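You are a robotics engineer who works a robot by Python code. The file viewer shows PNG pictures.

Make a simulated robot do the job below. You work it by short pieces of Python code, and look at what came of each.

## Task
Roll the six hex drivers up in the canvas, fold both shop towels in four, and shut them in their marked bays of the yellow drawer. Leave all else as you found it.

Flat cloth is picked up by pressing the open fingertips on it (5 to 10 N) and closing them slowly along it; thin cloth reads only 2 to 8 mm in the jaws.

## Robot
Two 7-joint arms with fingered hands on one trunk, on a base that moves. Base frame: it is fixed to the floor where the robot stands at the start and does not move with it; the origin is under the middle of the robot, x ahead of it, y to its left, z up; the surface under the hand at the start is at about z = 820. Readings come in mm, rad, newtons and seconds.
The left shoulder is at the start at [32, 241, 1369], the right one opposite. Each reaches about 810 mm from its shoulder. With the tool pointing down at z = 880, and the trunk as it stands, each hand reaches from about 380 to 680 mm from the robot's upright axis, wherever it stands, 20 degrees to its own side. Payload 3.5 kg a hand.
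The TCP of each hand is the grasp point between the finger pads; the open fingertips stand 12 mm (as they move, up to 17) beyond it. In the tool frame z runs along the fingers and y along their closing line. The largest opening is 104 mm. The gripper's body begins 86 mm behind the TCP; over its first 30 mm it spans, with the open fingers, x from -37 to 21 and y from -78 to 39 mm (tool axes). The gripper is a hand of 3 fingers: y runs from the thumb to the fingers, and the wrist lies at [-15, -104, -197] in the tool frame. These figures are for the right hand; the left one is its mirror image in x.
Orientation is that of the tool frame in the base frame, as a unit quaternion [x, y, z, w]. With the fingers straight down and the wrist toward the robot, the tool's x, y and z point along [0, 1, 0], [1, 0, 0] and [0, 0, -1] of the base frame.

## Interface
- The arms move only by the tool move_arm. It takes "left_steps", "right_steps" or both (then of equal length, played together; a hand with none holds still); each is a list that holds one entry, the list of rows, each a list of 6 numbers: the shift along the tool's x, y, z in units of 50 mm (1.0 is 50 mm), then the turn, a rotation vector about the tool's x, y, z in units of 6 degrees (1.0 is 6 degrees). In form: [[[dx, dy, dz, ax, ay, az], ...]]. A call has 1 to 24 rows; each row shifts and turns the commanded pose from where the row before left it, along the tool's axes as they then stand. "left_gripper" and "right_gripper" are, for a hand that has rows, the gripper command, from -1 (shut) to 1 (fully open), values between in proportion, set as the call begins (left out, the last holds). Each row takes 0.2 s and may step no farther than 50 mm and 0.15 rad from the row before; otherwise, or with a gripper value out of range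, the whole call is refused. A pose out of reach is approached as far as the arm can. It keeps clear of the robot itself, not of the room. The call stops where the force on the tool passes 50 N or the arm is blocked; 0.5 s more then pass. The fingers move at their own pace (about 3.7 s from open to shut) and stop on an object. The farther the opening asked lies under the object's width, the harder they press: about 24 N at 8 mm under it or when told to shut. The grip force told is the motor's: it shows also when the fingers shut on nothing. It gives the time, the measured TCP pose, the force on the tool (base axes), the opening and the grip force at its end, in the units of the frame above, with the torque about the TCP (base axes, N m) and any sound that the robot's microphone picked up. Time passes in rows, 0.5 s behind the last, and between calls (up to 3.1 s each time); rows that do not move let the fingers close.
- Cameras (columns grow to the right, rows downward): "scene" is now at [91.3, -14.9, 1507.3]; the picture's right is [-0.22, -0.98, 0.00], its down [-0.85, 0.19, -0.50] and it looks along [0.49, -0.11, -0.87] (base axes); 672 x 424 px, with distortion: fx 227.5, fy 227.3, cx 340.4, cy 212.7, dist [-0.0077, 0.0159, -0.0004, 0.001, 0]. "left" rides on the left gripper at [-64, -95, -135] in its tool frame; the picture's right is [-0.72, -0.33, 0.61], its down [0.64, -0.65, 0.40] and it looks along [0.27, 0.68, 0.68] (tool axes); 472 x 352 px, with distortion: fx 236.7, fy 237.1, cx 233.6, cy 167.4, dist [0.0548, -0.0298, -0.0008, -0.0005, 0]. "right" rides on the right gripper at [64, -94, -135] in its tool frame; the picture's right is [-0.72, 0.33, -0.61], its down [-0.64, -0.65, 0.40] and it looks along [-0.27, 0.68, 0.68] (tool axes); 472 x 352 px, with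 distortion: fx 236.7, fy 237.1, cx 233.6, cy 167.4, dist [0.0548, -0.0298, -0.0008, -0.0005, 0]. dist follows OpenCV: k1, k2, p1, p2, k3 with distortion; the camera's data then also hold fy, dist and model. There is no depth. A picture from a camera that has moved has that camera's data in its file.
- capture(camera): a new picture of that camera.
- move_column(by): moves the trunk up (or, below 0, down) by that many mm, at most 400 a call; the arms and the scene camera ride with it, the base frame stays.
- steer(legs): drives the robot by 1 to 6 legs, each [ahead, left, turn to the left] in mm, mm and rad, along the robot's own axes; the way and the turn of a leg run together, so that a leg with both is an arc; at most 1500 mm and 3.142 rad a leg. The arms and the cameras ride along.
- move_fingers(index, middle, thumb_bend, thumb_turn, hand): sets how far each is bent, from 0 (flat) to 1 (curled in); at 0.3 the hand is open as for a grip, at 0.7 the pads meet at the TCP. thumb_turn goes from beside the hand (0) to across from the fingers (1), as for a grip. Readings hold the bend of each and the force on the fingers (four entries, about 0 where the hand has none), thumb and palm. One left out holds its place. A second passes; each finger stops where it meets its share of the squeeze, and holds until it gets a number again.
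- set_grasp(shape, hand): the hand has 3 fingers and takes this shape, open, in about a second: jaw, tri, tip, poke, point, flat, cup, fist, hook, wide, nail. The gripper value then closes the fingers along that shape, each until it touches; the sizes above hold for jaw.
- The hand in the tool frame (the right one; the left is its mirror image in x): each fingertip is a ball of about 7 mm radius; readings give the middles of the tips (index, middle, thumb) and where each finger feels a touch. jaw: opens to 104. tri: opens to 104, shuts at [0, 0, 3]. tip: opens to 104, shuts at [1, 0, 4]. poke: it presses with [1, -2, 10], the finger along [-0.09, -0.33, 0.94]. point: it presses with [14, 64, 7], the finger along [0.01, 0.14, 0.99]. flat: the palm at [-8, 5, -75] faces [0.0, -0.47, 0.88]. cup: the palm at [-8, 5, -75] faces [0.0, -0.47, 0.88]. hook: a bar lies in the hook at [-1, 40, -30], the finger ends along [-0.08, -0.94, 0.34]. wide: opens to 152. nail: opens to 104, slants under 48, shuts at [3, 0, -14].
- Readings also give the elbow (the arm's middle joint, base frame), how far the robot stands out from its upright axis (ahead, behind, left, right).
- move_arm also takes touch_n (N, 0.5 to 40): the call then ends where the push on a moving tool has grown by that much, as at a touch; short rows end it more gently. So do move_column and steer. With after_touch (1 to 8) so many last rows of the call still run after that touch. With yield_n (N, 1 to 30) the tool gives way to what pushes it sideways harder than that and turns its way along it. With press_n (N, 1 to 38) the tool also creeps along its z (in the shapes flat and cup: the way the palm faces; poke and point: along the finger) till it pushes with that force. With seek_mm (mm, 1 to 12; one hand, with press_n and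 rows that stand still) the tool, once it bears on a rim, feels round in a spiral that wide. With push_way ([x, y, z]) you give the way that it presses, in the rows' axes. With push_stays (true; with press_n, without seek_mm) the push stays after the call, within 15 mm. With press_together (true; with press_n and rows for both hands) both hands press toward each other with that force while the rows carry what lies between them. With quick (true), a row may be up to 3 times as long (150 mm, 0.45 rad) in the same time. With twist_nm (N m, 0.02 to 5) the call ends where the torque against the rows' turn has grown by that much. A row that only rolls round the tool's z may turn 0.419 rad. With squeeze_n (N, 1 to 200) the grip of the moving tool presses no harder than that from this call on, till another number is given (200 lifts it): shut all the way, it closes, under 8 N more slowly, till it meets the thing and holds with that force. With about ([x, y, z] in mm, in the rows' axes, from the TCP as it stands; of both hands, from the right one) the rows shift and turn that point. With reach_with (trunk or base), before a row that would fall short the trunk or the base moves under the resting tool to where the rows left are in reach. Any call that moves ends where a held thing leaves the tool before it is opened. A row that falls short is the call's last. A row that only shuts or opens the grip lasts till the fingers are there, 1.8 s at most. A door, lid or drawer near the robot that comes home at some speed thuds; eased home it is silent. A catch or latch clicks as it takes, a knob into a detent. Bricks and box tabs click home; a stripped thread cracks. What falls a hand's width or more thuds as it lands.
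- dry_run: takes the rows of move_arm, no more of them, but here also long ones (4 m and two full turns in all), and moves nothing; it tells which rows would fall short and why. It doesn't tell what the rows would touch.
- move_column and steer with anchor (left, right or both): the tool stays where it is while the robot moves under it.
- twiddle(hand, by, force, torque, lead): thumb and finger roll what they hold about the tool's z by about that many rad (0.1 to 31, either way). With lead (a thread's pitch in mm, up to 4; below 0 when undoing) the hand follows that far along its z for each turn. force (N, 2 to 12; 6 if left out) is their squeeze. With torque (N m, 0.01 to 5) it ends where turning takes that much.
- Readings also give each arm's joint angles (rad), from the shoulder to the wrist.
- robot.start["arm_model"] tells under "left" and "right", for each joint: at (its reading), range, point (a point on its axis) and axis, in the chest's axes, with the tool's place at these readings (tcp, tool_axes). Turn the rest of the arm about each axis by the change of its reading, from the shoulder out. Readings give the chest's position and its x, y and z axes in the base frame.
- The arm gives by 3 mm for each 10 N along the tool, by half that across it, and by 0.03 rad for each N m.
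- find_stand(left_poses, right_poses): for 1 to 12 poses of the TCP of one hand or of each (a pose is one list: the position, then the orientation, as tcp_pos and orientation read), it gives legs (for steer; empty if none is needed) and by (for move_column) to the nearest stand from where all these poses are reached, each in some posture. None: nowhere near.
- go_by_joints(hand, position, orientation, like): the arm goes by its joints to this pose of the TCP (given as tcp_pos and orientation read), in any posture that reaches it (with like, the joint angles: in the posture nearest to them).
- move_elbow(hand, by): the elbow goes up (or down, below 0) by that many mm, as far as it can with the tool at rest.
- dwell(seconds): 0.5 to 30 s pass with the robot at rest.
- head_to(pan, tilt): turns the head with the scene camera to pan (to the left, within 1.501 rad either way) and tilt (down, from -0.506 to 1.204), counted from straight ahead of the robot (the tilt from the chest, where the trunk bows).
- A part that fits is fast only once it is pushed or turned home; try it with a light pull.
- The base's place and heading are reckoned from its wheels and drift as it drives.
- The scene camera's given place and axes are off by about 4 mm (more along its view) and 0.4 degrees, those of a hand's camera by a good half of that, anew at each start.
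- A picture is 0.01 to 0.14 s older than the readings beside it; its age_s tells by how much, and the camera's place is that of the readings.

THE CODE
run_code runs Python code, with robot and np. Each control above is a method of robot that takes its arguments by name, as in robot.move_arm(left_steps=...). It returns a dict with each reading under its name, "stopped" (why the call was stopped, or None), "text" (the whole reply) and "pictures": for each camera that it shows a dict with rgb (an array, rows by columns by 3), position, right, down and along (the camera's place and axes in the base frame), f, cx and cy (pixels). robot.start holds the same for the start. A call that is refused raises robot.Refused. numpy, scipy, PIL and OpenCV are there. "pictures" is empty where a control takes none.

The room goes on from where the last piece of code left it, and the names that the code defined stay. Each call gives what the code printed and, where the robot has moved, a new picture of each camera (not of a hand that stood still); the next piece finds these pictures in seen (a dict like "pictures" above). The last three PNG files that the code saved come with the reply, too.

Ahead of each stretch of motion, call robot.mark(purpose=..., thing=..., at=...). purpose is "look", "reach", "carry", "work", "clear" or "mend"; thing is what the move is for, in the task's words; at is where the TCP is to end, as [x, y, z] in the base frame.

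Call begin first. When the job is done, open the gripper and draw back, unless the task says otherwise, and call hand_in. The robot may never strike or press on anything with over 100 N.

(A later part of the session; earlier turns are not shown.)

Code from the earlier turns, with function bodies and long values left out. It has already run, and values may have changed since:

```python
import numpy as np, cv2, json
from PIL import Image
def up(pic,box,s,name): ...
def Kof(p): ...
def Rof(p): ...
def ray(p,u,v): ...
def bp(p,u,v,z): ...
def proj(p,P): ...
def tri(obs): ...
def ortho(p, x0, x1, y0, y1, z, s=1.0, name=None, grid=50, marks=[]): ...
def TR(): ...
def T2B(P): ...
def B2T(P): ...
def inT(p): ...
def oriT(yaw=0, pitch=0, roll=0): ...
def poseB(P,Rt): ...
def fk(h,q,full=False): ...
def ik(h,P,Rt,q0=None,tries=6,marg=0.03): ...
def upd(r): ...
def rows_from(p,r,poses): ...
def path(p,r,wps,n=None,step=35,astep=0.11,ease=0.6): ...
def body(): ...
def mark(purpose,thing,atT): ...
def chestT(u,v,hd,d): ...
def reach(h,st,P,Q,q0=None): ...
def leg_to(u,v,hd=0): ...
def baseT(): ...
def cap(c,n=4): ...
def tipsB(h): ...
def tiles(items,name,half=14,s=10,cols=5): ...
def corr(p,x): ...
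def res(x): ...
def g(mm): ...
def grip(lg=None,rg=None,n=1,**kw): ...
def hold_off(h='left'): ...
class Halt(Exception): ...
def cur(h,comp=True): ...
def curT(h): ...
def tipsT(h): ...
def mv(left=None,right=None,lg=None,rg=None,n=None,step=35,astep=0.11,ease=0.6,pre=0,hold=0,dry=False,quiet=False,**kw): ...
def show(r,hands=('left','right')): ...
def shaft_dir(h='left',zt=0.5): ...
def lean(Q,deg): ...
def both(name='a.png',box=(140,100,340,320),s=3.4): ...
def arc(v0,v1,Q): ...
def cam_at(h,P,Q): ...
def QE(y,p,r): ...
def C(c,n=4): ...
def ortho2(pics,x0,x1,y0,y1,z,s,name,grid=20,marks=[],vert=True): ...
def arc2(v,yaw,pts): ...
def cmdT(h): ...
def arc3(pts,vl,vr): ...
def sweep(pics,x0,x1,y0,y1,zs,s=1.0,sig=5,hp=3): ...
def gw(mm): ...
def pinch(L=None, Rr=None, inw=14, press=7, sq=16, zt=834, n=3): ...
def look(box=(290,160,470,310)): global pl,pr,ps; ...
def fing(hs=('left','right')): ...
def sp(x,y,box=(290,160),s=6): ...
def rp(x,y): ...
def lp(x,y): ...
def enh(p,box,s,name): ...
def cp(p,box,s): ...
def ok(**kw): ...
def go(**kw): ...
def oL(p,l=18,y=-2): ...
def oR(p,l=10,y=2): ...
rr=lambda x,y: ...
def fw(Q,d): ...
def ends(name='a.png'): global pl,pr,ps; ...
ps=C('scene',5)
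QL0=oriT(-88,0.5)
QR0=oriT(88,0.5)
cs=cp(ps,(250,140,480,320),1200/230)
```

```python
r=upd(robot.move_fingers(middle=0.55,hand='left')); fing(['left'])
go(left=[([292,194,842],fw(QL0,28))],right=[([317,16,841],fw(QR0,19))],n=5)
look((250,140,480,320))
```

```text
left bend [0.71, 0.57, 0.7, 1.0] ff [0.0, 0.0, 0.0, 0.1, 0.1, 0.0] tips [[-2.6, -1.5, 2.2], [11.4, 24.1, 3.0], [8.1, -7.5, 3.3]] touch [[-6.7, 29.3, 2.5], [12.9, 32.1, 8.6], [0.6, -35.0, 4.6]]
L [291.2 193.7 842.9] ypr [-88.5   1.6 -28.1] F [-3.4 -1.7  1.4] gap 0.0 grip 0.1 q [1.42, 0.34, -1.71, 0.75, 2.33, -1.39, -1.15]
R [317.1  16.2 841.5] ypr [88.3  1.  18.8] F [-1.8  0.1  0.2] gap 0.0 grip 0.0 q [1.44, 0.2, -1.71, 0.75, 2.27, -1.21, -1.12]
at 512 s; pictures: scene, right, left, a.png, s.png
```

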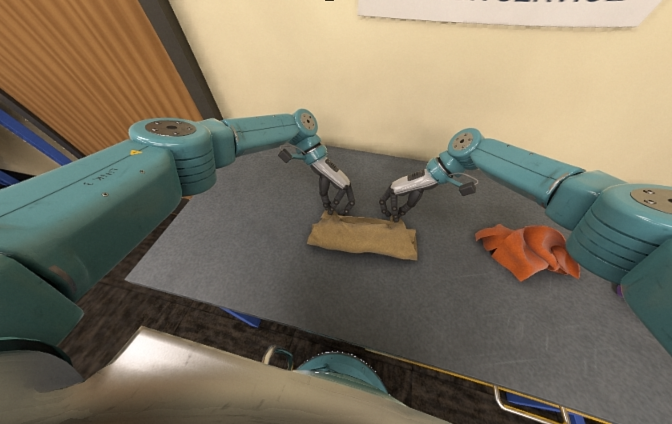

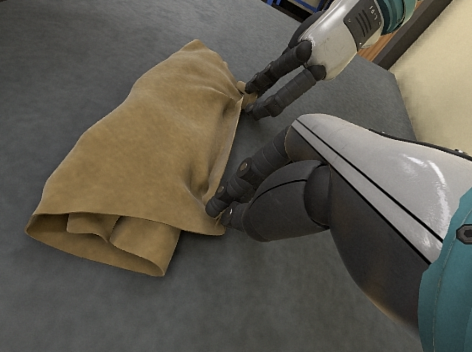

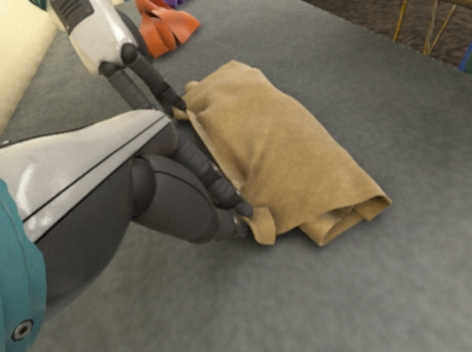

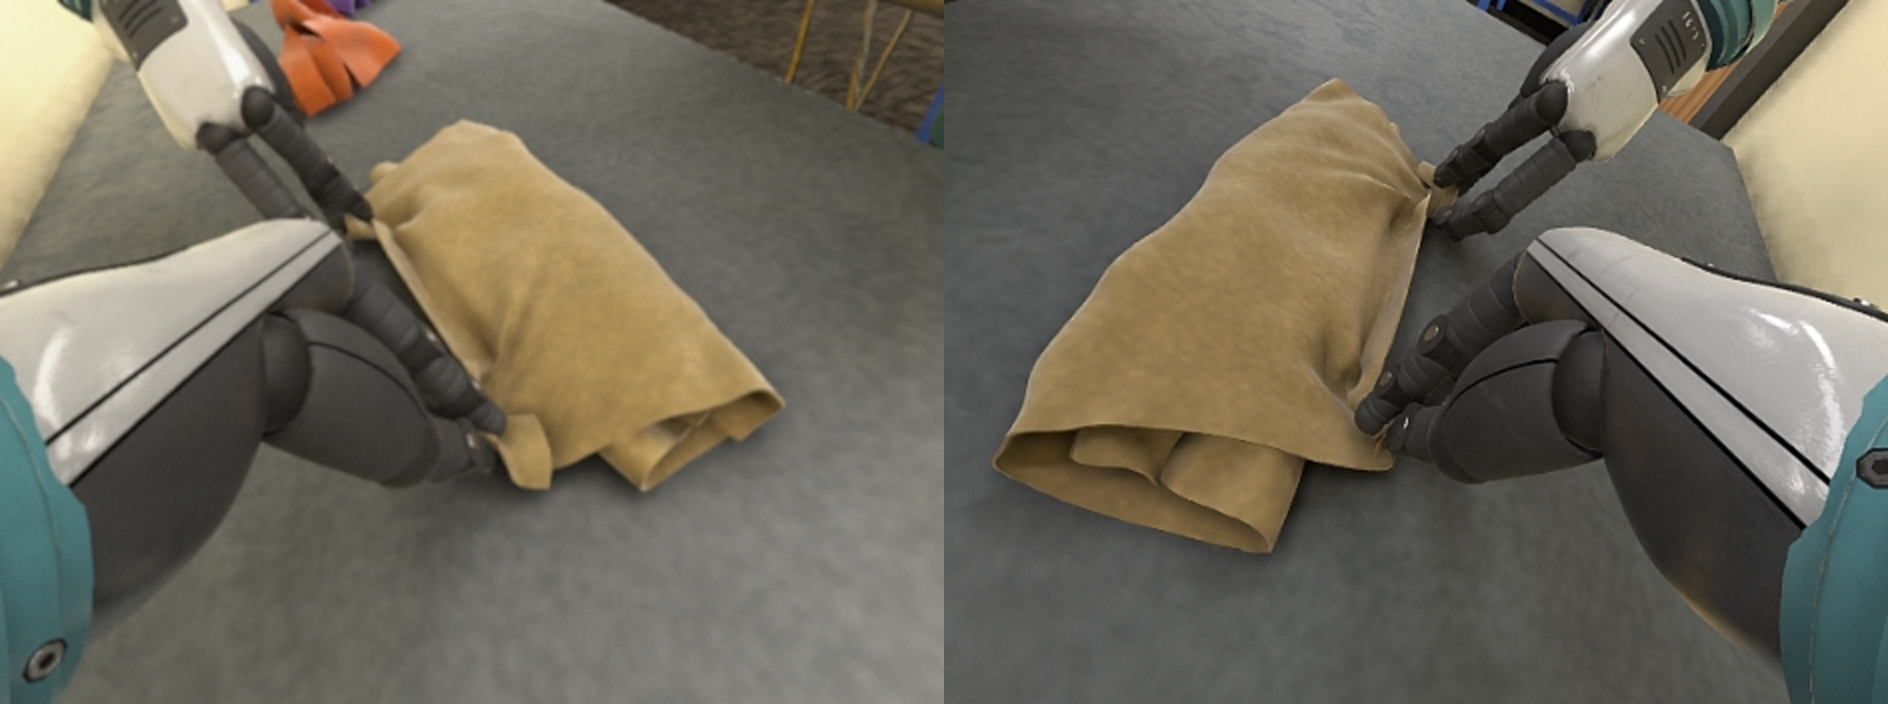

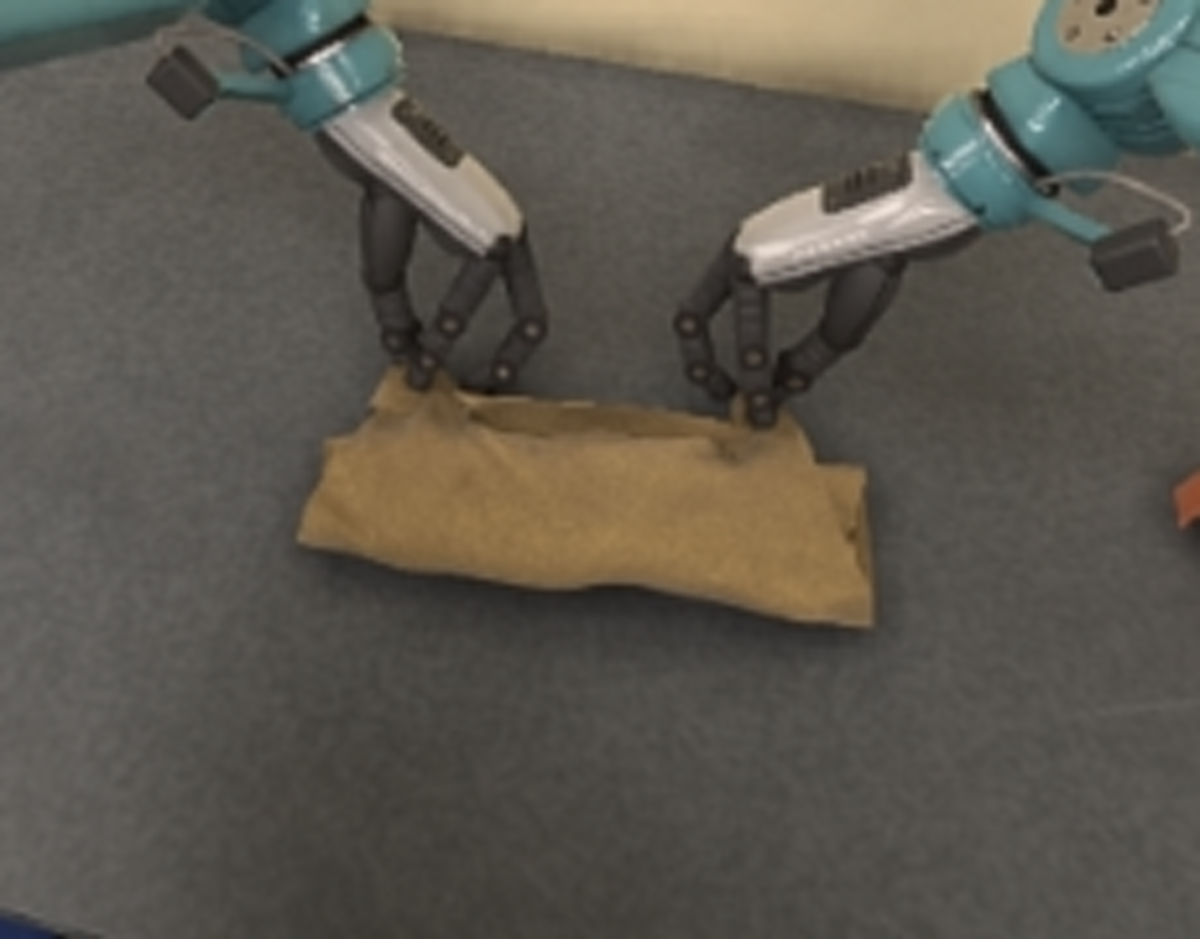

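```python
mark('clear','canvas roll',[305,215,890])
mv(left=[([298,196,839],fw(QL0,25))],right=[([323,15,838],fw(QR0,17))],n=4,hold=1,lg=gw(34),rg=gw(34),ease=0,quiet=True)
go(left=[([314,200,850],fw(QL0,19)),([312,215,890],fw(QL0,10))],right=[([339,12,850],fw(QR0,11)),([335,-5,890],fw(QR0,4))],n=6)
look((250,140,480,320))
```

```text
L [315.3 204.2 860.1] ypr [-87.9   1.4 -15.9] F [-1.3 -0.   0.4] gap 33.8 grip 0.1 q [1.5, 0.48, -1.74, 1.01, 2.26, -1.18, -1.14]
R [339.2   8.4 859.4] ypr [88.1  0.9  8.5] F [-0.9  0.   0.1] gap 36.1 grip 0.1 q [1.53, 0.31, -1.78, 0.97, 2.24, -1.02, -1.09]
  > stopped in row 4 (left hand): the held thing left the tool; the commanded pose is now the measured one
Traceback (most recent call last):
  File "code169", line 3, in <module>
    go(left=[([314,200,850],fw(QL0,19)),([312,215,890],fw(QL0,10))],right=[([339,12,850],fw(QR0,11)),([335,-5,890],fw(QR0,4))],n=6)
    ~~^^^^^^^^^^^^^^^^^^^^^^^^^^^^^^^^^^^^^^^^^^^^^^^^^^^^^^^^^^^^^^^^^^^^^^^^^^^^^^^^^^^^^^^^^^^^^^^^^^^^^^^^^^^^^^^^^^^^^^^^^^^^^
  File "code121", line 10, in go
    ok(**kw); return mv(**kw)
                     ~~^^^^^^
  File "code24", line 23, in mv
    if r['stopped'] and not('touch_n' in kw and 'as was asked' in r['stopped']): raise Halt(r['stopped'])
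                                                                                 ^^^^^^^^^^^^^^^^^^^^^^^^
Halt: stopped in row 4 (left hand): the held thing left the tool; the commanded pose is now the measured one
at 515 s; pictures: scene, right, left
```

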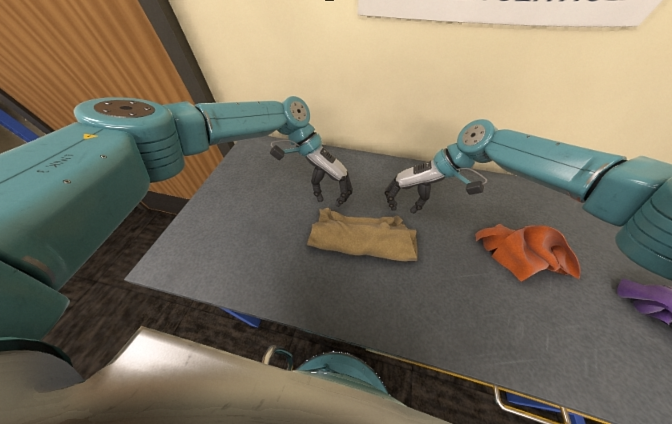

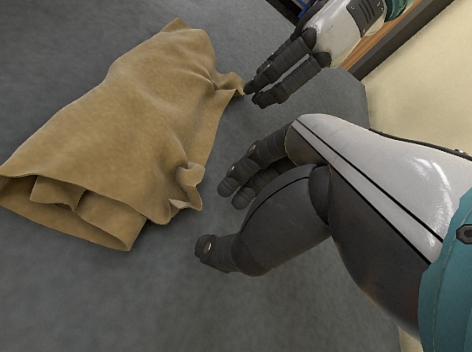

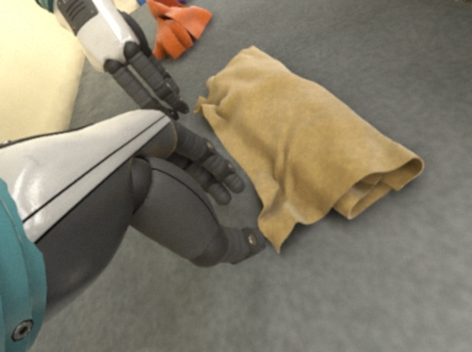

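```python
look((280,180,440,290))
ortho2([ps],140,340,-80,270,835,3,'o.png')
print(baseT())
mark('reach','orange shop towel',[230,-160,985])
go(left=[([300,215,905],fw(QL0,8)),([250,210,965],oriT(-80,0.5)),([215,205,985],oriT(-75,0.5))],right=[([325,-10,905],fw(QR0,4)),([260,-55,965],oriT(80,0.5)),([215,-80,985],oriT(75,0.5))])
r=upd(robot.head_to(pan=0.0,tilt=0.95))
r=upd(robot.steer(legs=[leg_to(-210,-300,0)])); show(r); print(baseT())
pl=C('left',2); pr=C('right',2); ps=C('scene',3)
up(ps,(230,130,570,330),4,'a.png')
```

```text
(array([-203.1,   63.3]), np.float64(0.034702147913848215))
L [214.9 204.6 985.1] ypr [-74.9   0.3   0.3] F [-0.2 -0.2 -1.1] gap 34.6 grip 0.0 q [1.91, 0.98, -1.87, 2.11, 1.76, -0.78, -0.27]
R [214.3 -80.  986. ] ypr [74.8  0.3  0. ] F [-0.1  0.2 -0.5] gap 36.1 grip 0.1 q [2.01, 0.98, -1.99, 2.1, 1.84, -0.73, -0.34]
L [ 208.3 -169.9  985.2] ypr [-75.    0.2   0.2] F [-0.7  0.3 -0.9] gap 34.6 grip 0.1 q [1.91, 0.98, -1.86, 2.11, 1.77, -0.78, -0.28]
R [ 208.2 -454.5  985.5] ypr [75.   0.4  0.2] F [-0.2 -0.1 -0.3] gap 36.1 grip 0.1 q [2.01, 0.98, -1.99, 2.1, 1.85, -0.73, -0.34]
(array([-209.3, -307.7]), np.float64(-0.1371851906253989))
at 520 s; pictures: scene, right, left, s.png, o.png, a.png
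```

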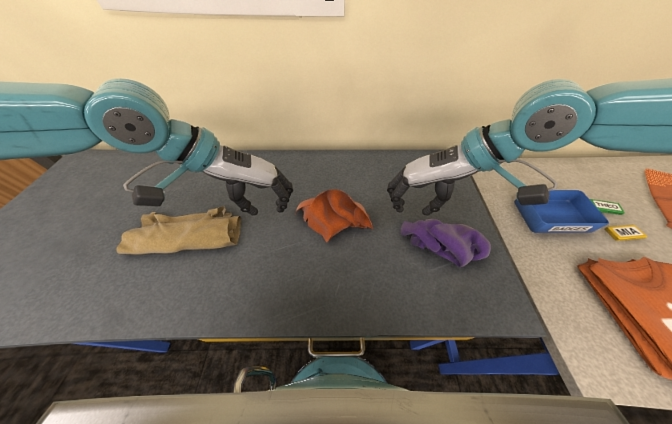

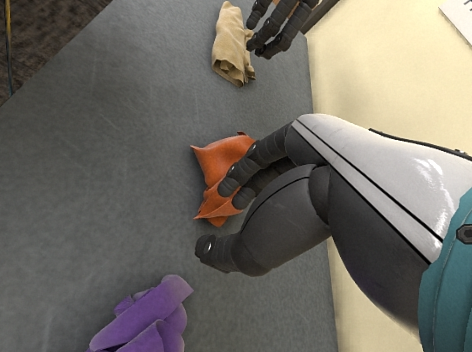

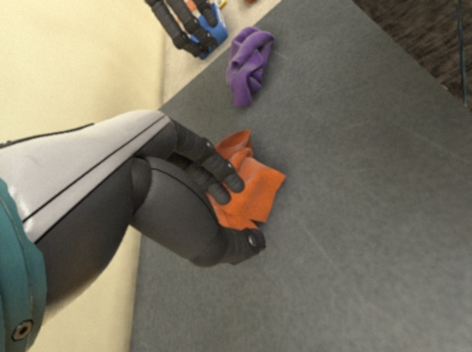

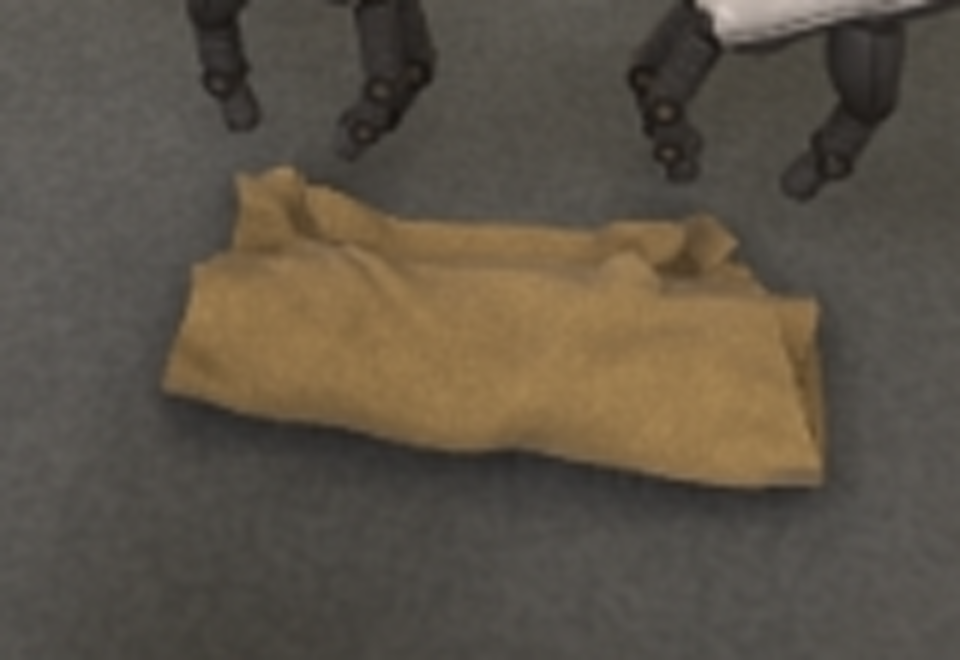

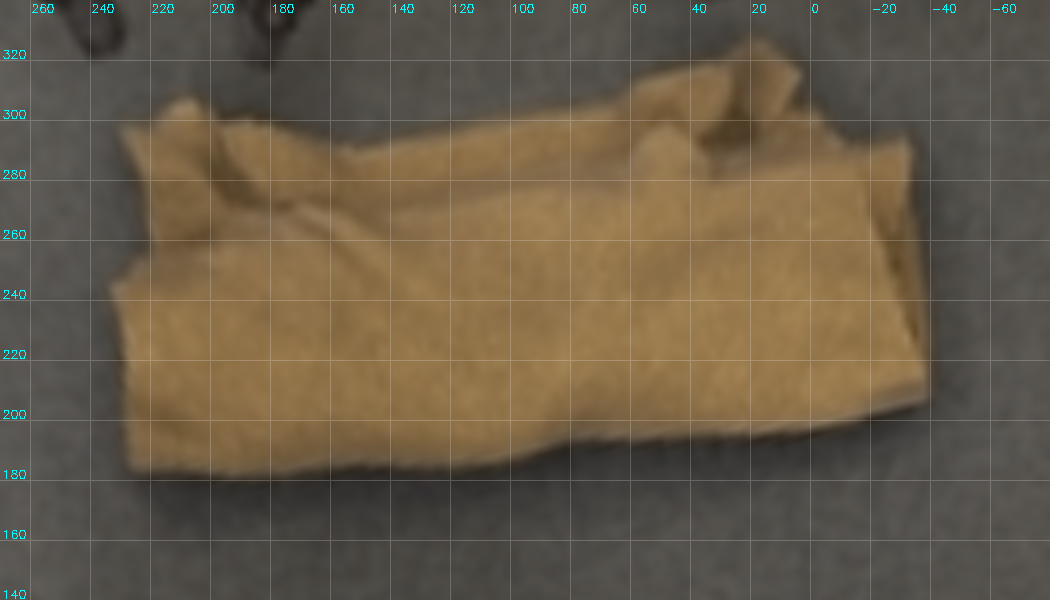

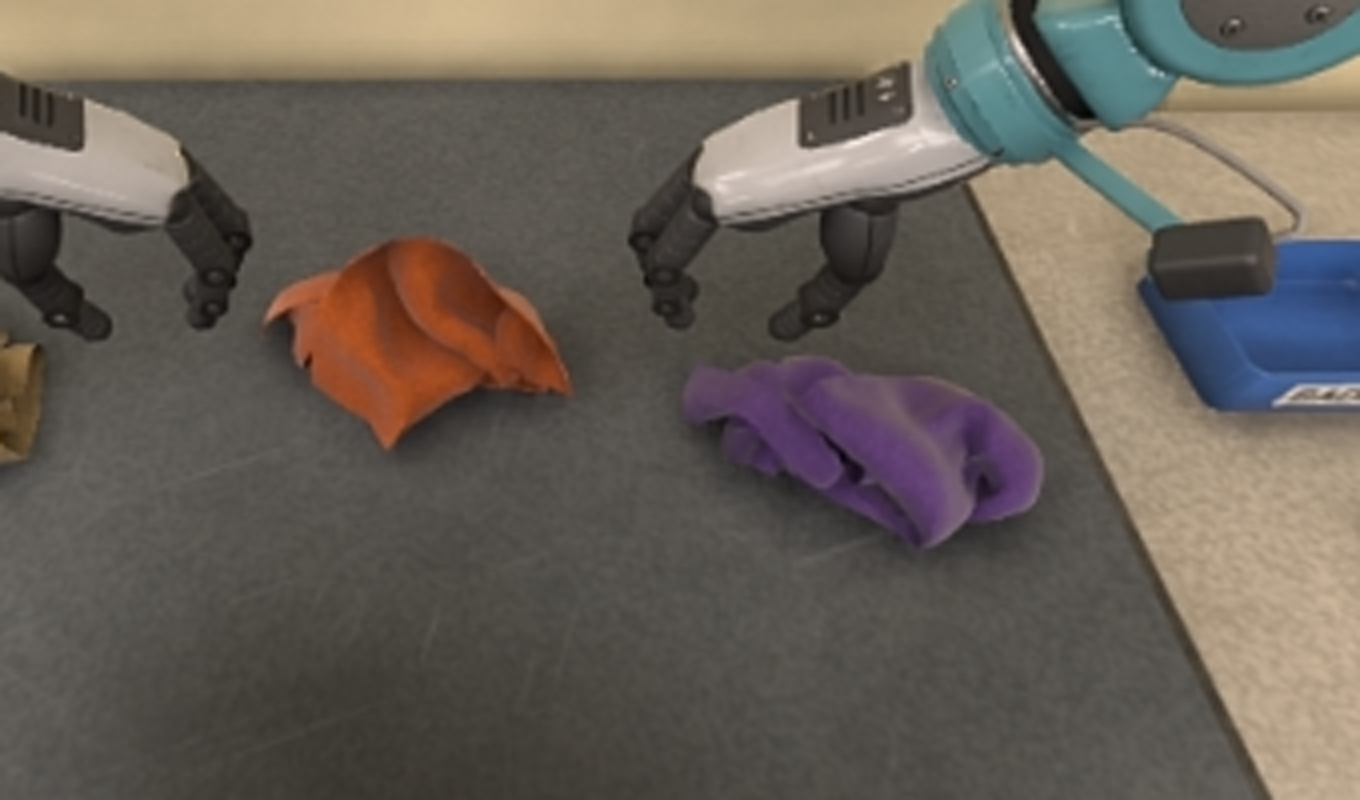

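```python
pl=C('left',5); pr=C('right',5); ps=C('scene',6)
bs=(285,178,385,250); bl=(195,115,300,240); br=(180,120,275,235)
def gam(p,box,s,name,gm=0.8):
    im=p['rgb'][box[1]:box[3],box[0]:box[2]].astype(np.float32)
    im=cv2.resize(im,None,fx=s,fy=s,interpolation=cv2.INTER_LANCZOS4)
    im=im+0.8*(im-cv2.GaussianBlur(im,(0,0),s*1.2))
    hi=np.percentile(im,99.7); im=np.clip(im/hi,0,1)**gm*255
    im=im.astype(np.uint8)
    if name: Image.fromarray(im).save(name)
    return im
gam(ps,bs,12,'s.png'); gam(pl,bl,8,'l.png'); gam(pr,br,8,'r.png');
```

```text
at 520 s; pictures: s.png, l.png, r.png
```

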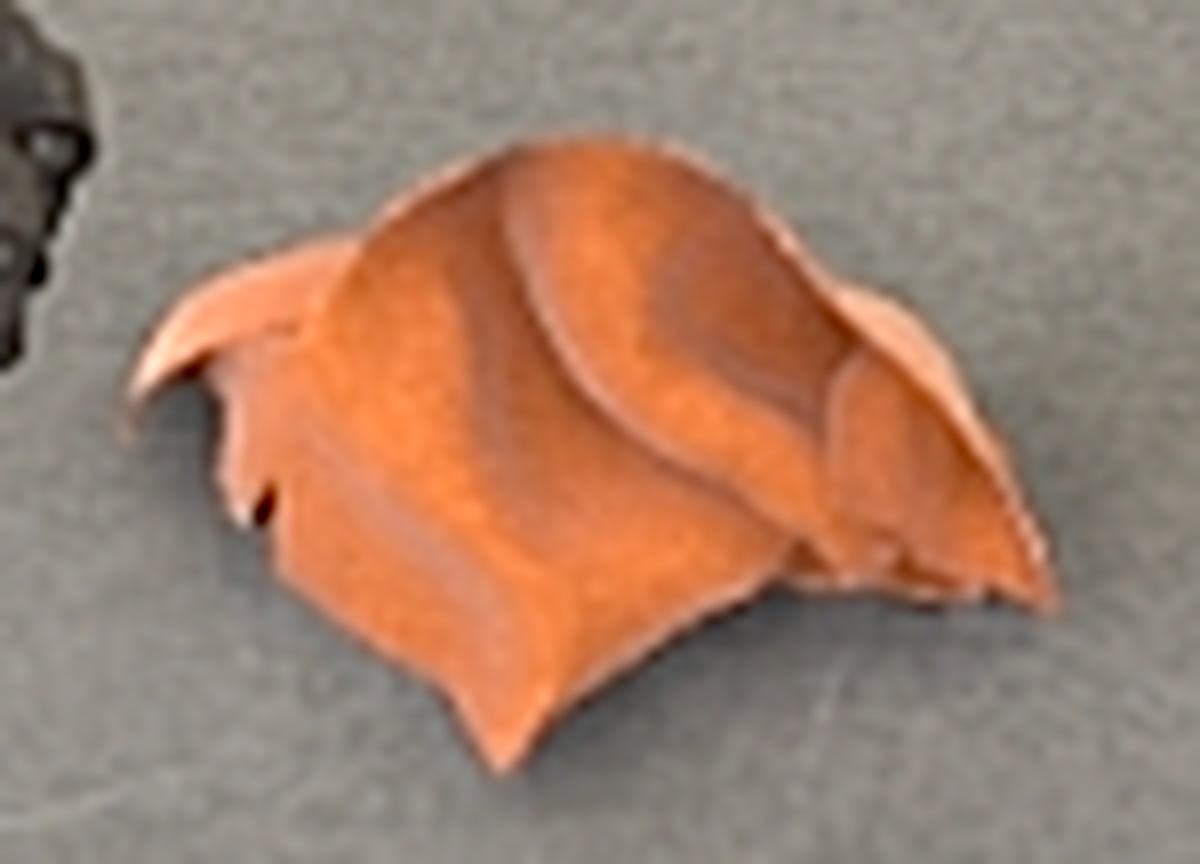

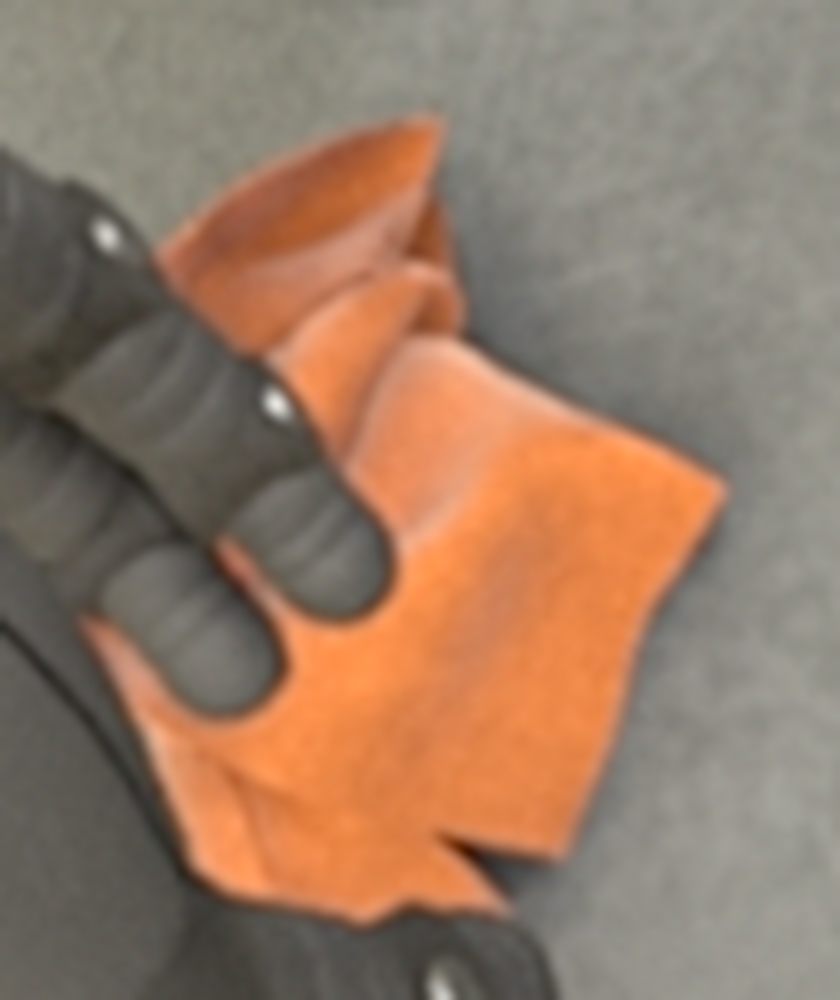

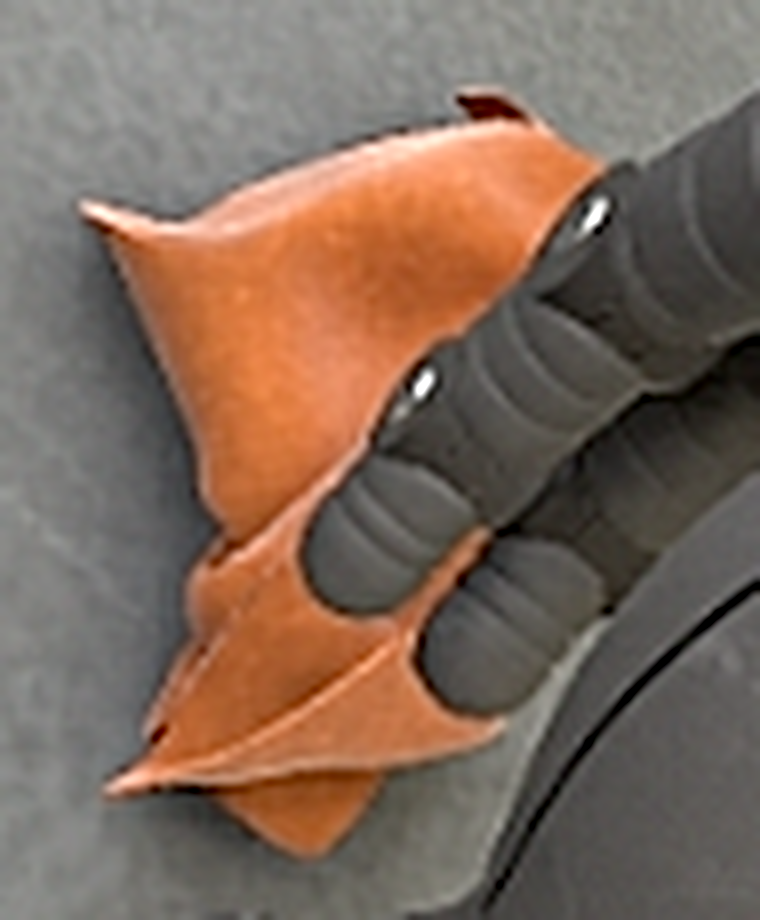

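```python
cs=cp(ps,bs,12); cl=cp(pl,bl,8); cr=cp(pr,br,8)
print('C0',tri([cs(500,775),cl(728,490),cr(80,207)]))
print('Rtip',tri([cs(1055,610),cl(442,118),cr(103,793)]))
print('Ltip',tri([cs(125,437),cr(457,98)]))
print('notch',tri([cs(275,575),cl(570,857)]))
print('edge',tri([cs(790,565),cl(450,338),cr(225,530)]))
print('C1',bp(*cr(315,855),822), bp(*cr(215,795),822), bp(*cr(385,772),822))
print('top',bp(*cs(590,135),870))
ortho2([pl,pr,ps],180,420,-440,-160,830,2.2,'o.png',vert=False)
```

```text
C0 (array([ 219.5, -278.6,  825.2]), [[0.1, -0.4], [0.4, 0.1], [-0.4, -0.1]])
Rtip (array([ 254.6, -398.5,  832.8]), [[0.0, -0.1], [0.2, -0.0], [0.1, 0.0]])
Ltip (array([ 302.9, -190.3,  830.4]), [[-0.0, -0.0], [-0.0, -0.0]])
notch (array([ 271.8, -226.1,  820.7]), [[0.0, -0.1], [0.2, -0.0]])
edge (array([ 265.4, -339.9,  833.8]), [[-0.4, 0.0], [-0.1, -0.4], [-0.1, 0.4]])
C1 [ 306.2 -388.9  822. ] [ 281.9 -385.6  822. ] [ 319.2 -366.4  822. ]
top [ 359.2 -296.7  870. ]
at 520 s; pictures: o.png
```

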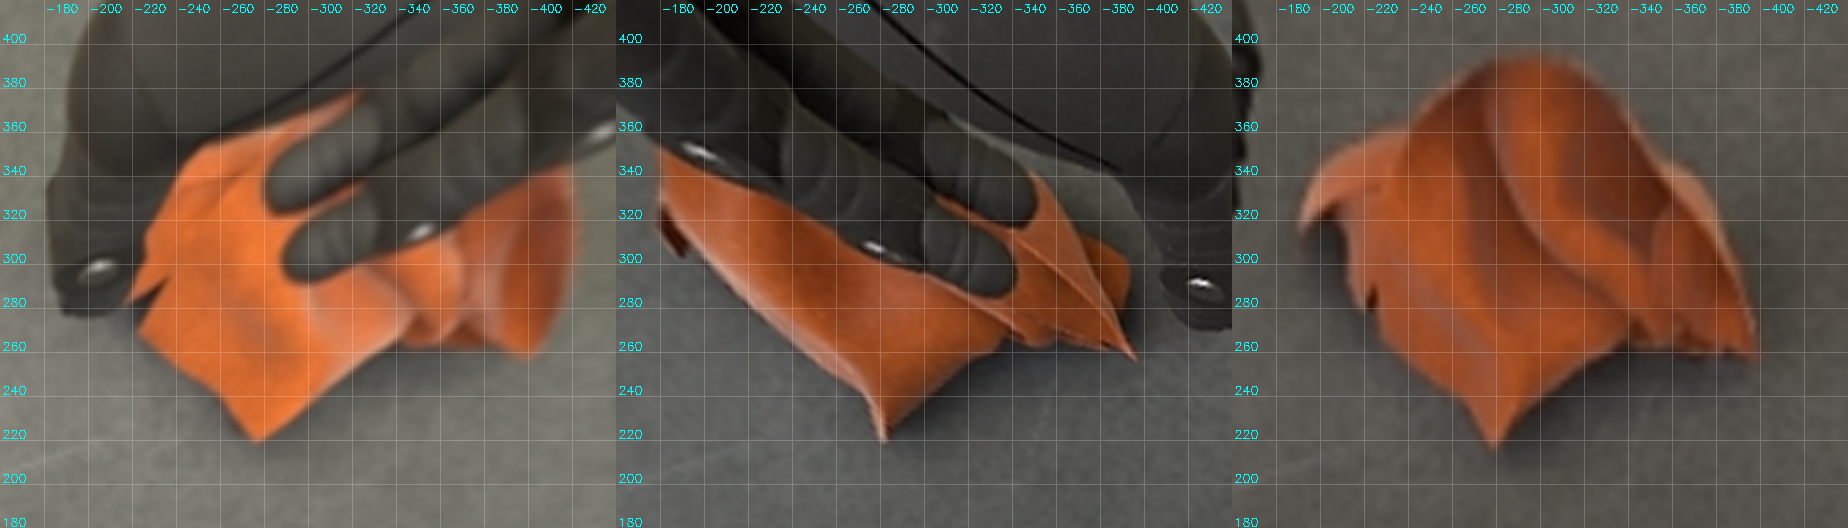

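```python
def curve3(obs,poly,zs=np.arange(818,900,0.5)):
    # point seen in one picture, lying on a polyline seen in another
    p2=poly[0][0]; L=np.array([[a[1],a[2]] for a in poly]); best=None
    P=np.array([bp(*obs,z) for z in zs]); uv=proj(p2,P)
    D=np.full(len(zs),1e9)
    for a,b in zip(L[:-1],L[1:]):
        t=np.clip(((uv-a)@(b-a))/((b-a)@(b-a)),0,1); D=np.minimum(D,np.linalg.norm(uv-a-t[:,None]*(b-a),axis=1))
    i=D.argmin(); return P[i],round(float(D[i]),2)
rl=[cl(442,118),cl(370,125),cl(260,170),cl(160,260)]
rs=[cs(1055,610),cs(1030,545),cs(990,460),cs(920,380),cs(840,310)]
for q in((170,770),(250,735),(330,688),(400,635)): print(curve3(cr(*q),rl),curve3(cr(*q),rs))
QL=oriT(-90,0.5); QR=oriT(105,0.5)
mark('reach','corners of the orange towel',[240,-278,880])
go(left=[([236,-272,890],QL)],right=[([262,-400,900],QR)],lg=gw(22),rg=gw(26))
look((260,150,440,280))
```

```text
(array([ 261.1, -394.5,  843. ]), 0.02) (array([ 261.8, -393.8,  841.5]), 0.0)
(array([ 269. , -388.1,  854.5]), 0.0) (array([ 269.8, -387.3,  853. ]), 0.02)
(array([ 276.7, -379.2,  865.5]), 0.09) (array([ 277., -379.,  865.]), 0.0)
(array([ 282.9, -369.4,  875.5]), 0.06) (array([ 283.2, -369.1,  875. ]), 0.04)
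L [ 236.1 -272.4  889.8] ypr [-90.    0.8   0.1] F [ 0.6  0.6 -0.6] gap 23.5 grip 0.2 q [1.65, 0.55, -1.86, 1.73, 1.8, -0.7, -0.56]
R [ 262.  -400.3  899.6] ypr [105.    0.6  -0. ] F [-0.5  0.2 -0.3] gap 27.7 grip 0.0 q [1.65, 0.6, -1.81, 1.53, 2.13, -0.95, -1.16]
at 522 s; pictures: scene, right, left, a.png, s.png
```

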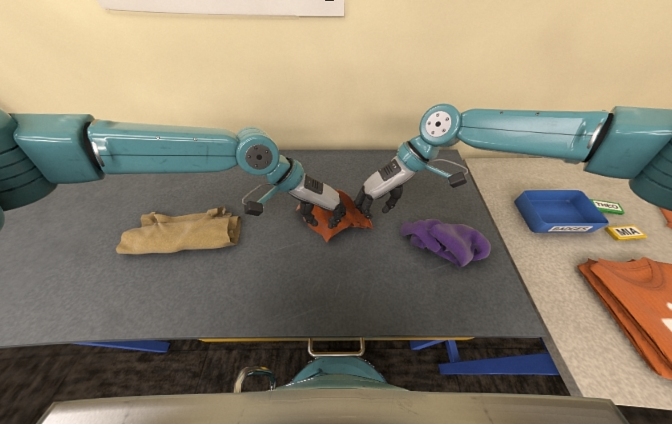

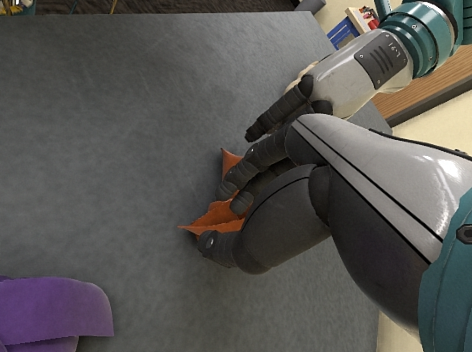

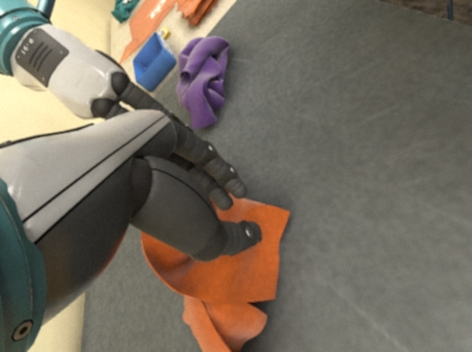

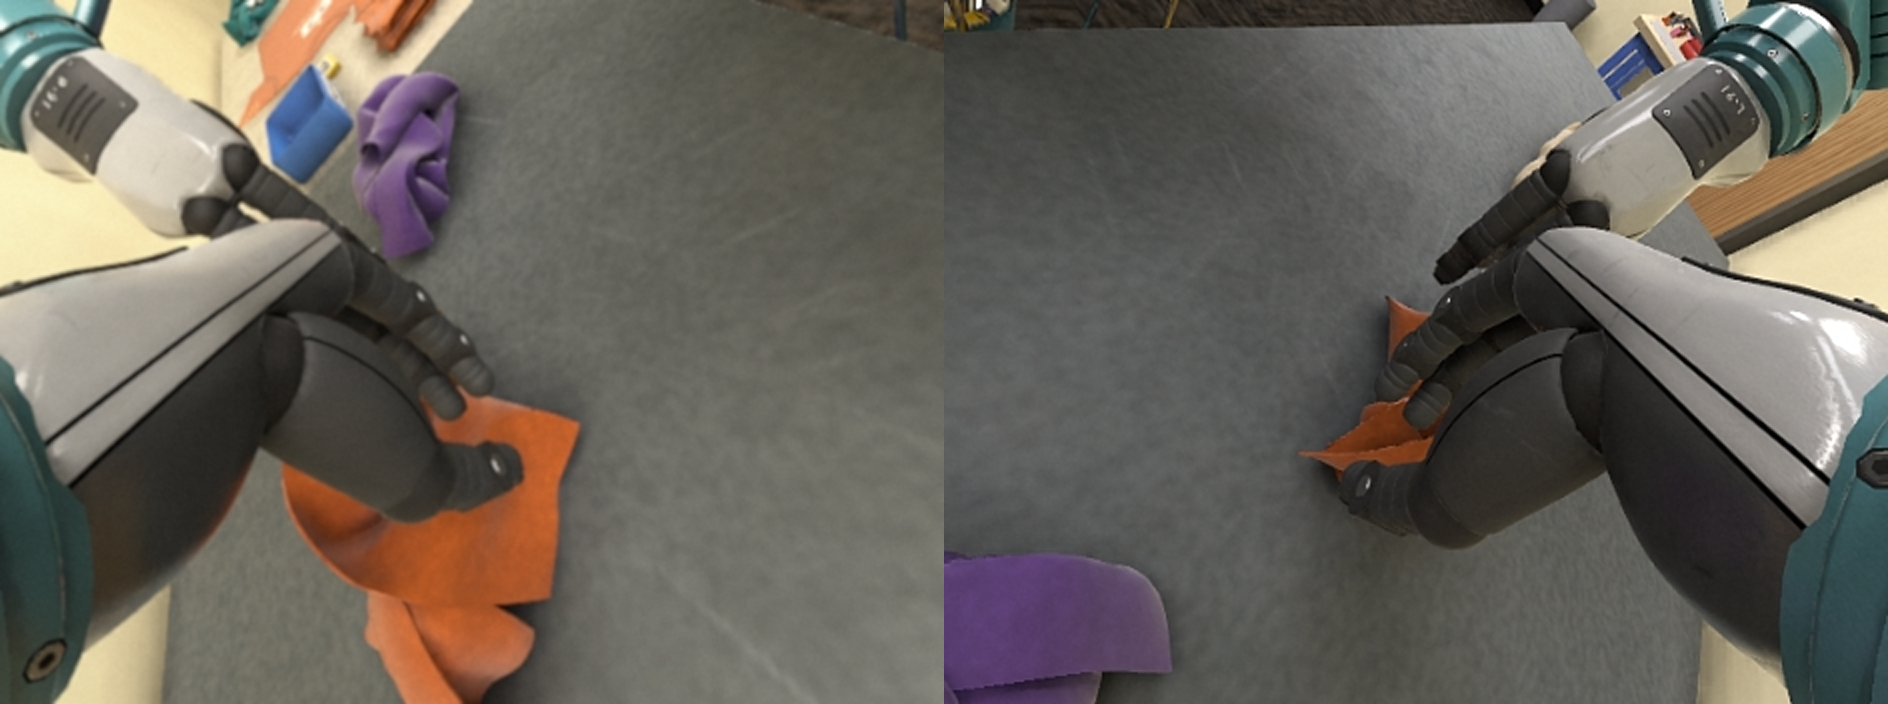

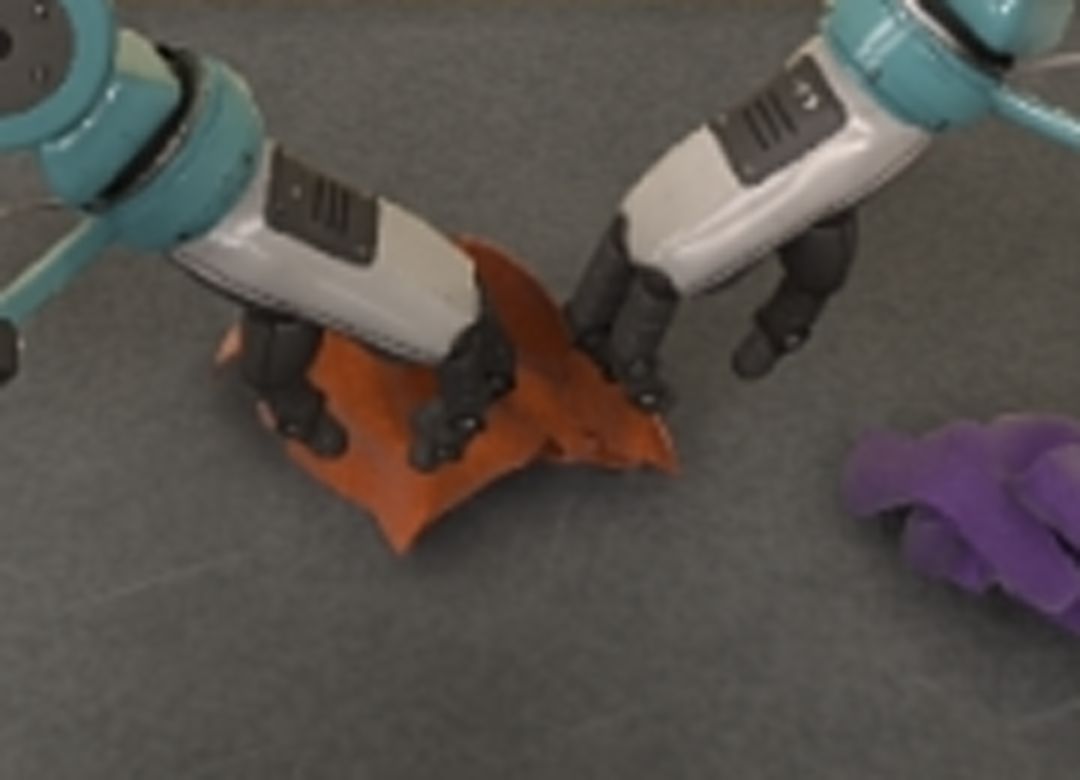

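```python
T0=np.array([254.6,-398.5,832.8]); Rg=np.array([269.4,-387.7,853.8])
ang=lambda a,b: np.degrees(np.arccos(a@b/np.linalg.norm(a)/np.linalg.norm(b)))
e1,d=curve3(cl(415,235),[cs(1055,610),cs(1010,597),cs(960,575),cs(905,548)]); print(e1,d,ang(e1-T0,Rg-T0))
e1,d=curve3(cl(415,235),[cr(103,793),cr(150,755),cr(175,700),cr(215,640)]); print(e1,d,ang(e1-T0,Rg-T0))
e2,d=curve3(cr(300,772),[rp(1298,455),rp(1325,465),rp(1345,476)]); print(e2,d,ang(e2-T0,Rg-T0))
e2,d=curve3(cr(200,785),[rp(1298,455),rp(1325,465),rp(1345,476)]); print(e2,d,ang(e2-T0,Rg-T0))
gam(pr,(165,170,265,270),9,'r.png'); gam(pl,(150,180,310,352),6,'l.png');
```

```text
[ 267.1 -368.9  835.5] 0.02 51.30681807509676
[ 265.9 -366.5  838. ] 0.01 49.49379746121512
[ 276.2 -394.2  861.5] 11.61 16.142422609472835
[ 273.9 -389.   830.5] 0.04 55.66054686697249
at 522 s; pictures: r.png, l.png
```

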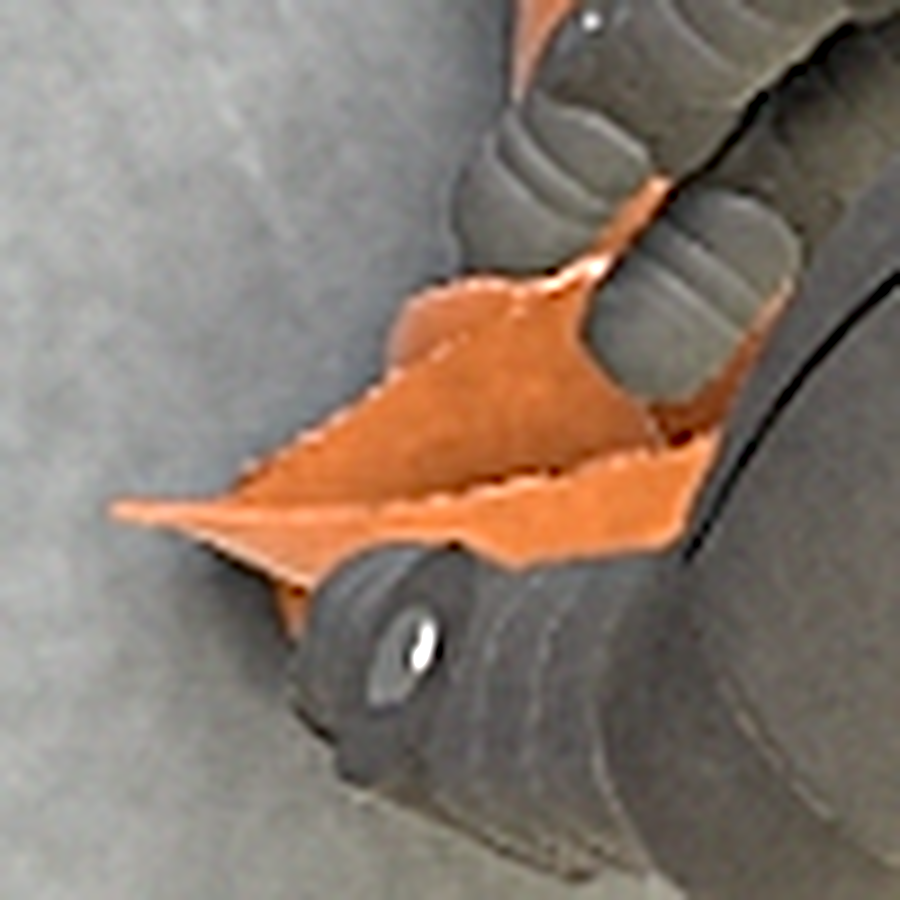

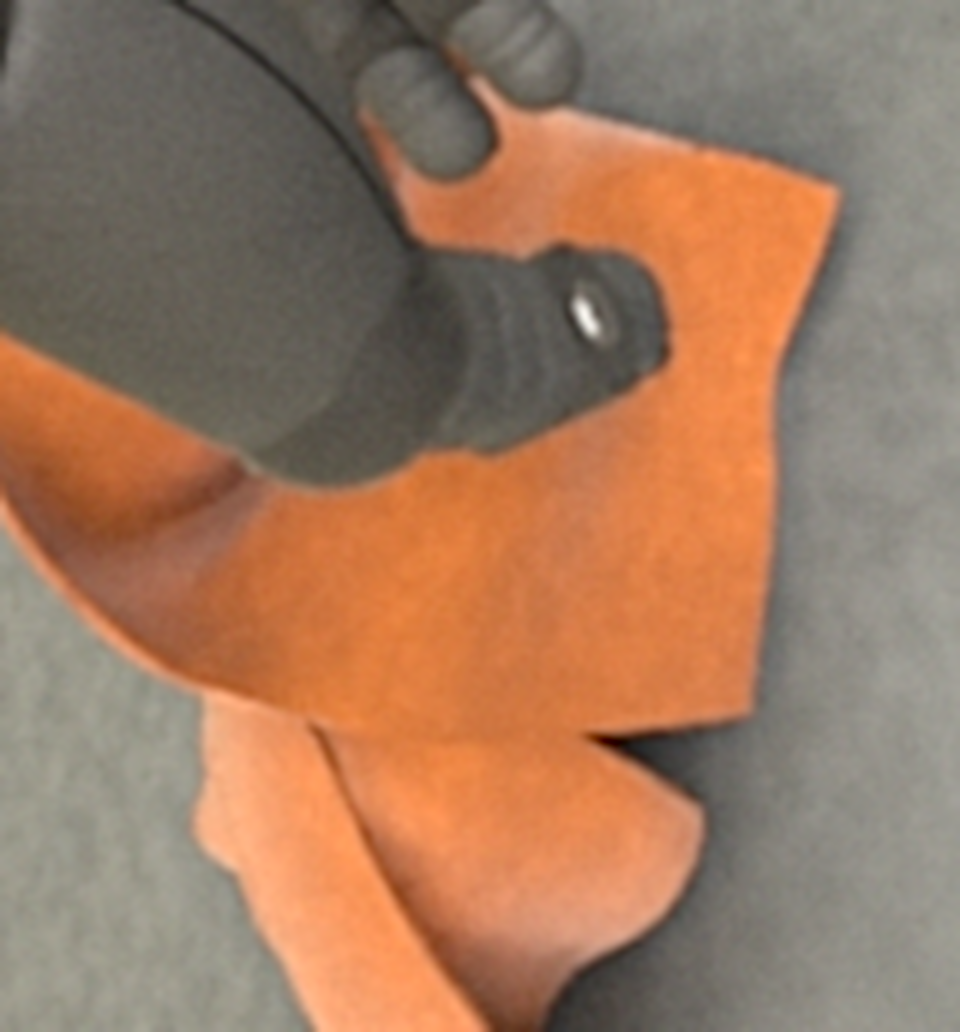

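```python
QL=oriT(-90,0.5); QR=oriT(112,0.5)
mark('reach','corners of the orange towel',[240,-279,833])
go(left=[([240,-279,848],QL)],right=[([263,-393,862],QR),([264,-392,842],QR)],n=6,quiet=True)
grip(rg=-1,n=3,squeeze_n=14)
pinch(L=(240,-279,QL),inw=0,press=5,sq=14)
look((260,150,440,280))
```

```text
R [ 263.8 -392.1  842.7] ypr [111.8   0.5   0.1] F [-0.5  0.2 -0.4] gap 0.0 grip 14.3 q [1.52, 0.49, -1.81, 1.35, 2.14, -0.99, -1.37]
L [ 240.3 -280.7  832.1] ypr [-90.    0.4  -0.1] F [-0.9 -0.4  6.3] gap 7.1 grip 13.6 q [1.51, 0.49, -1.86, 1.6, 1.77, -0.64, -0.64]
left [[-5.8, 9.5, 2.8], [11.5, 8.3, 2.8], [-0.4, -6.1, 0.7]]
at 532 s; pictures: scene, right, left, a.png, s.png
```

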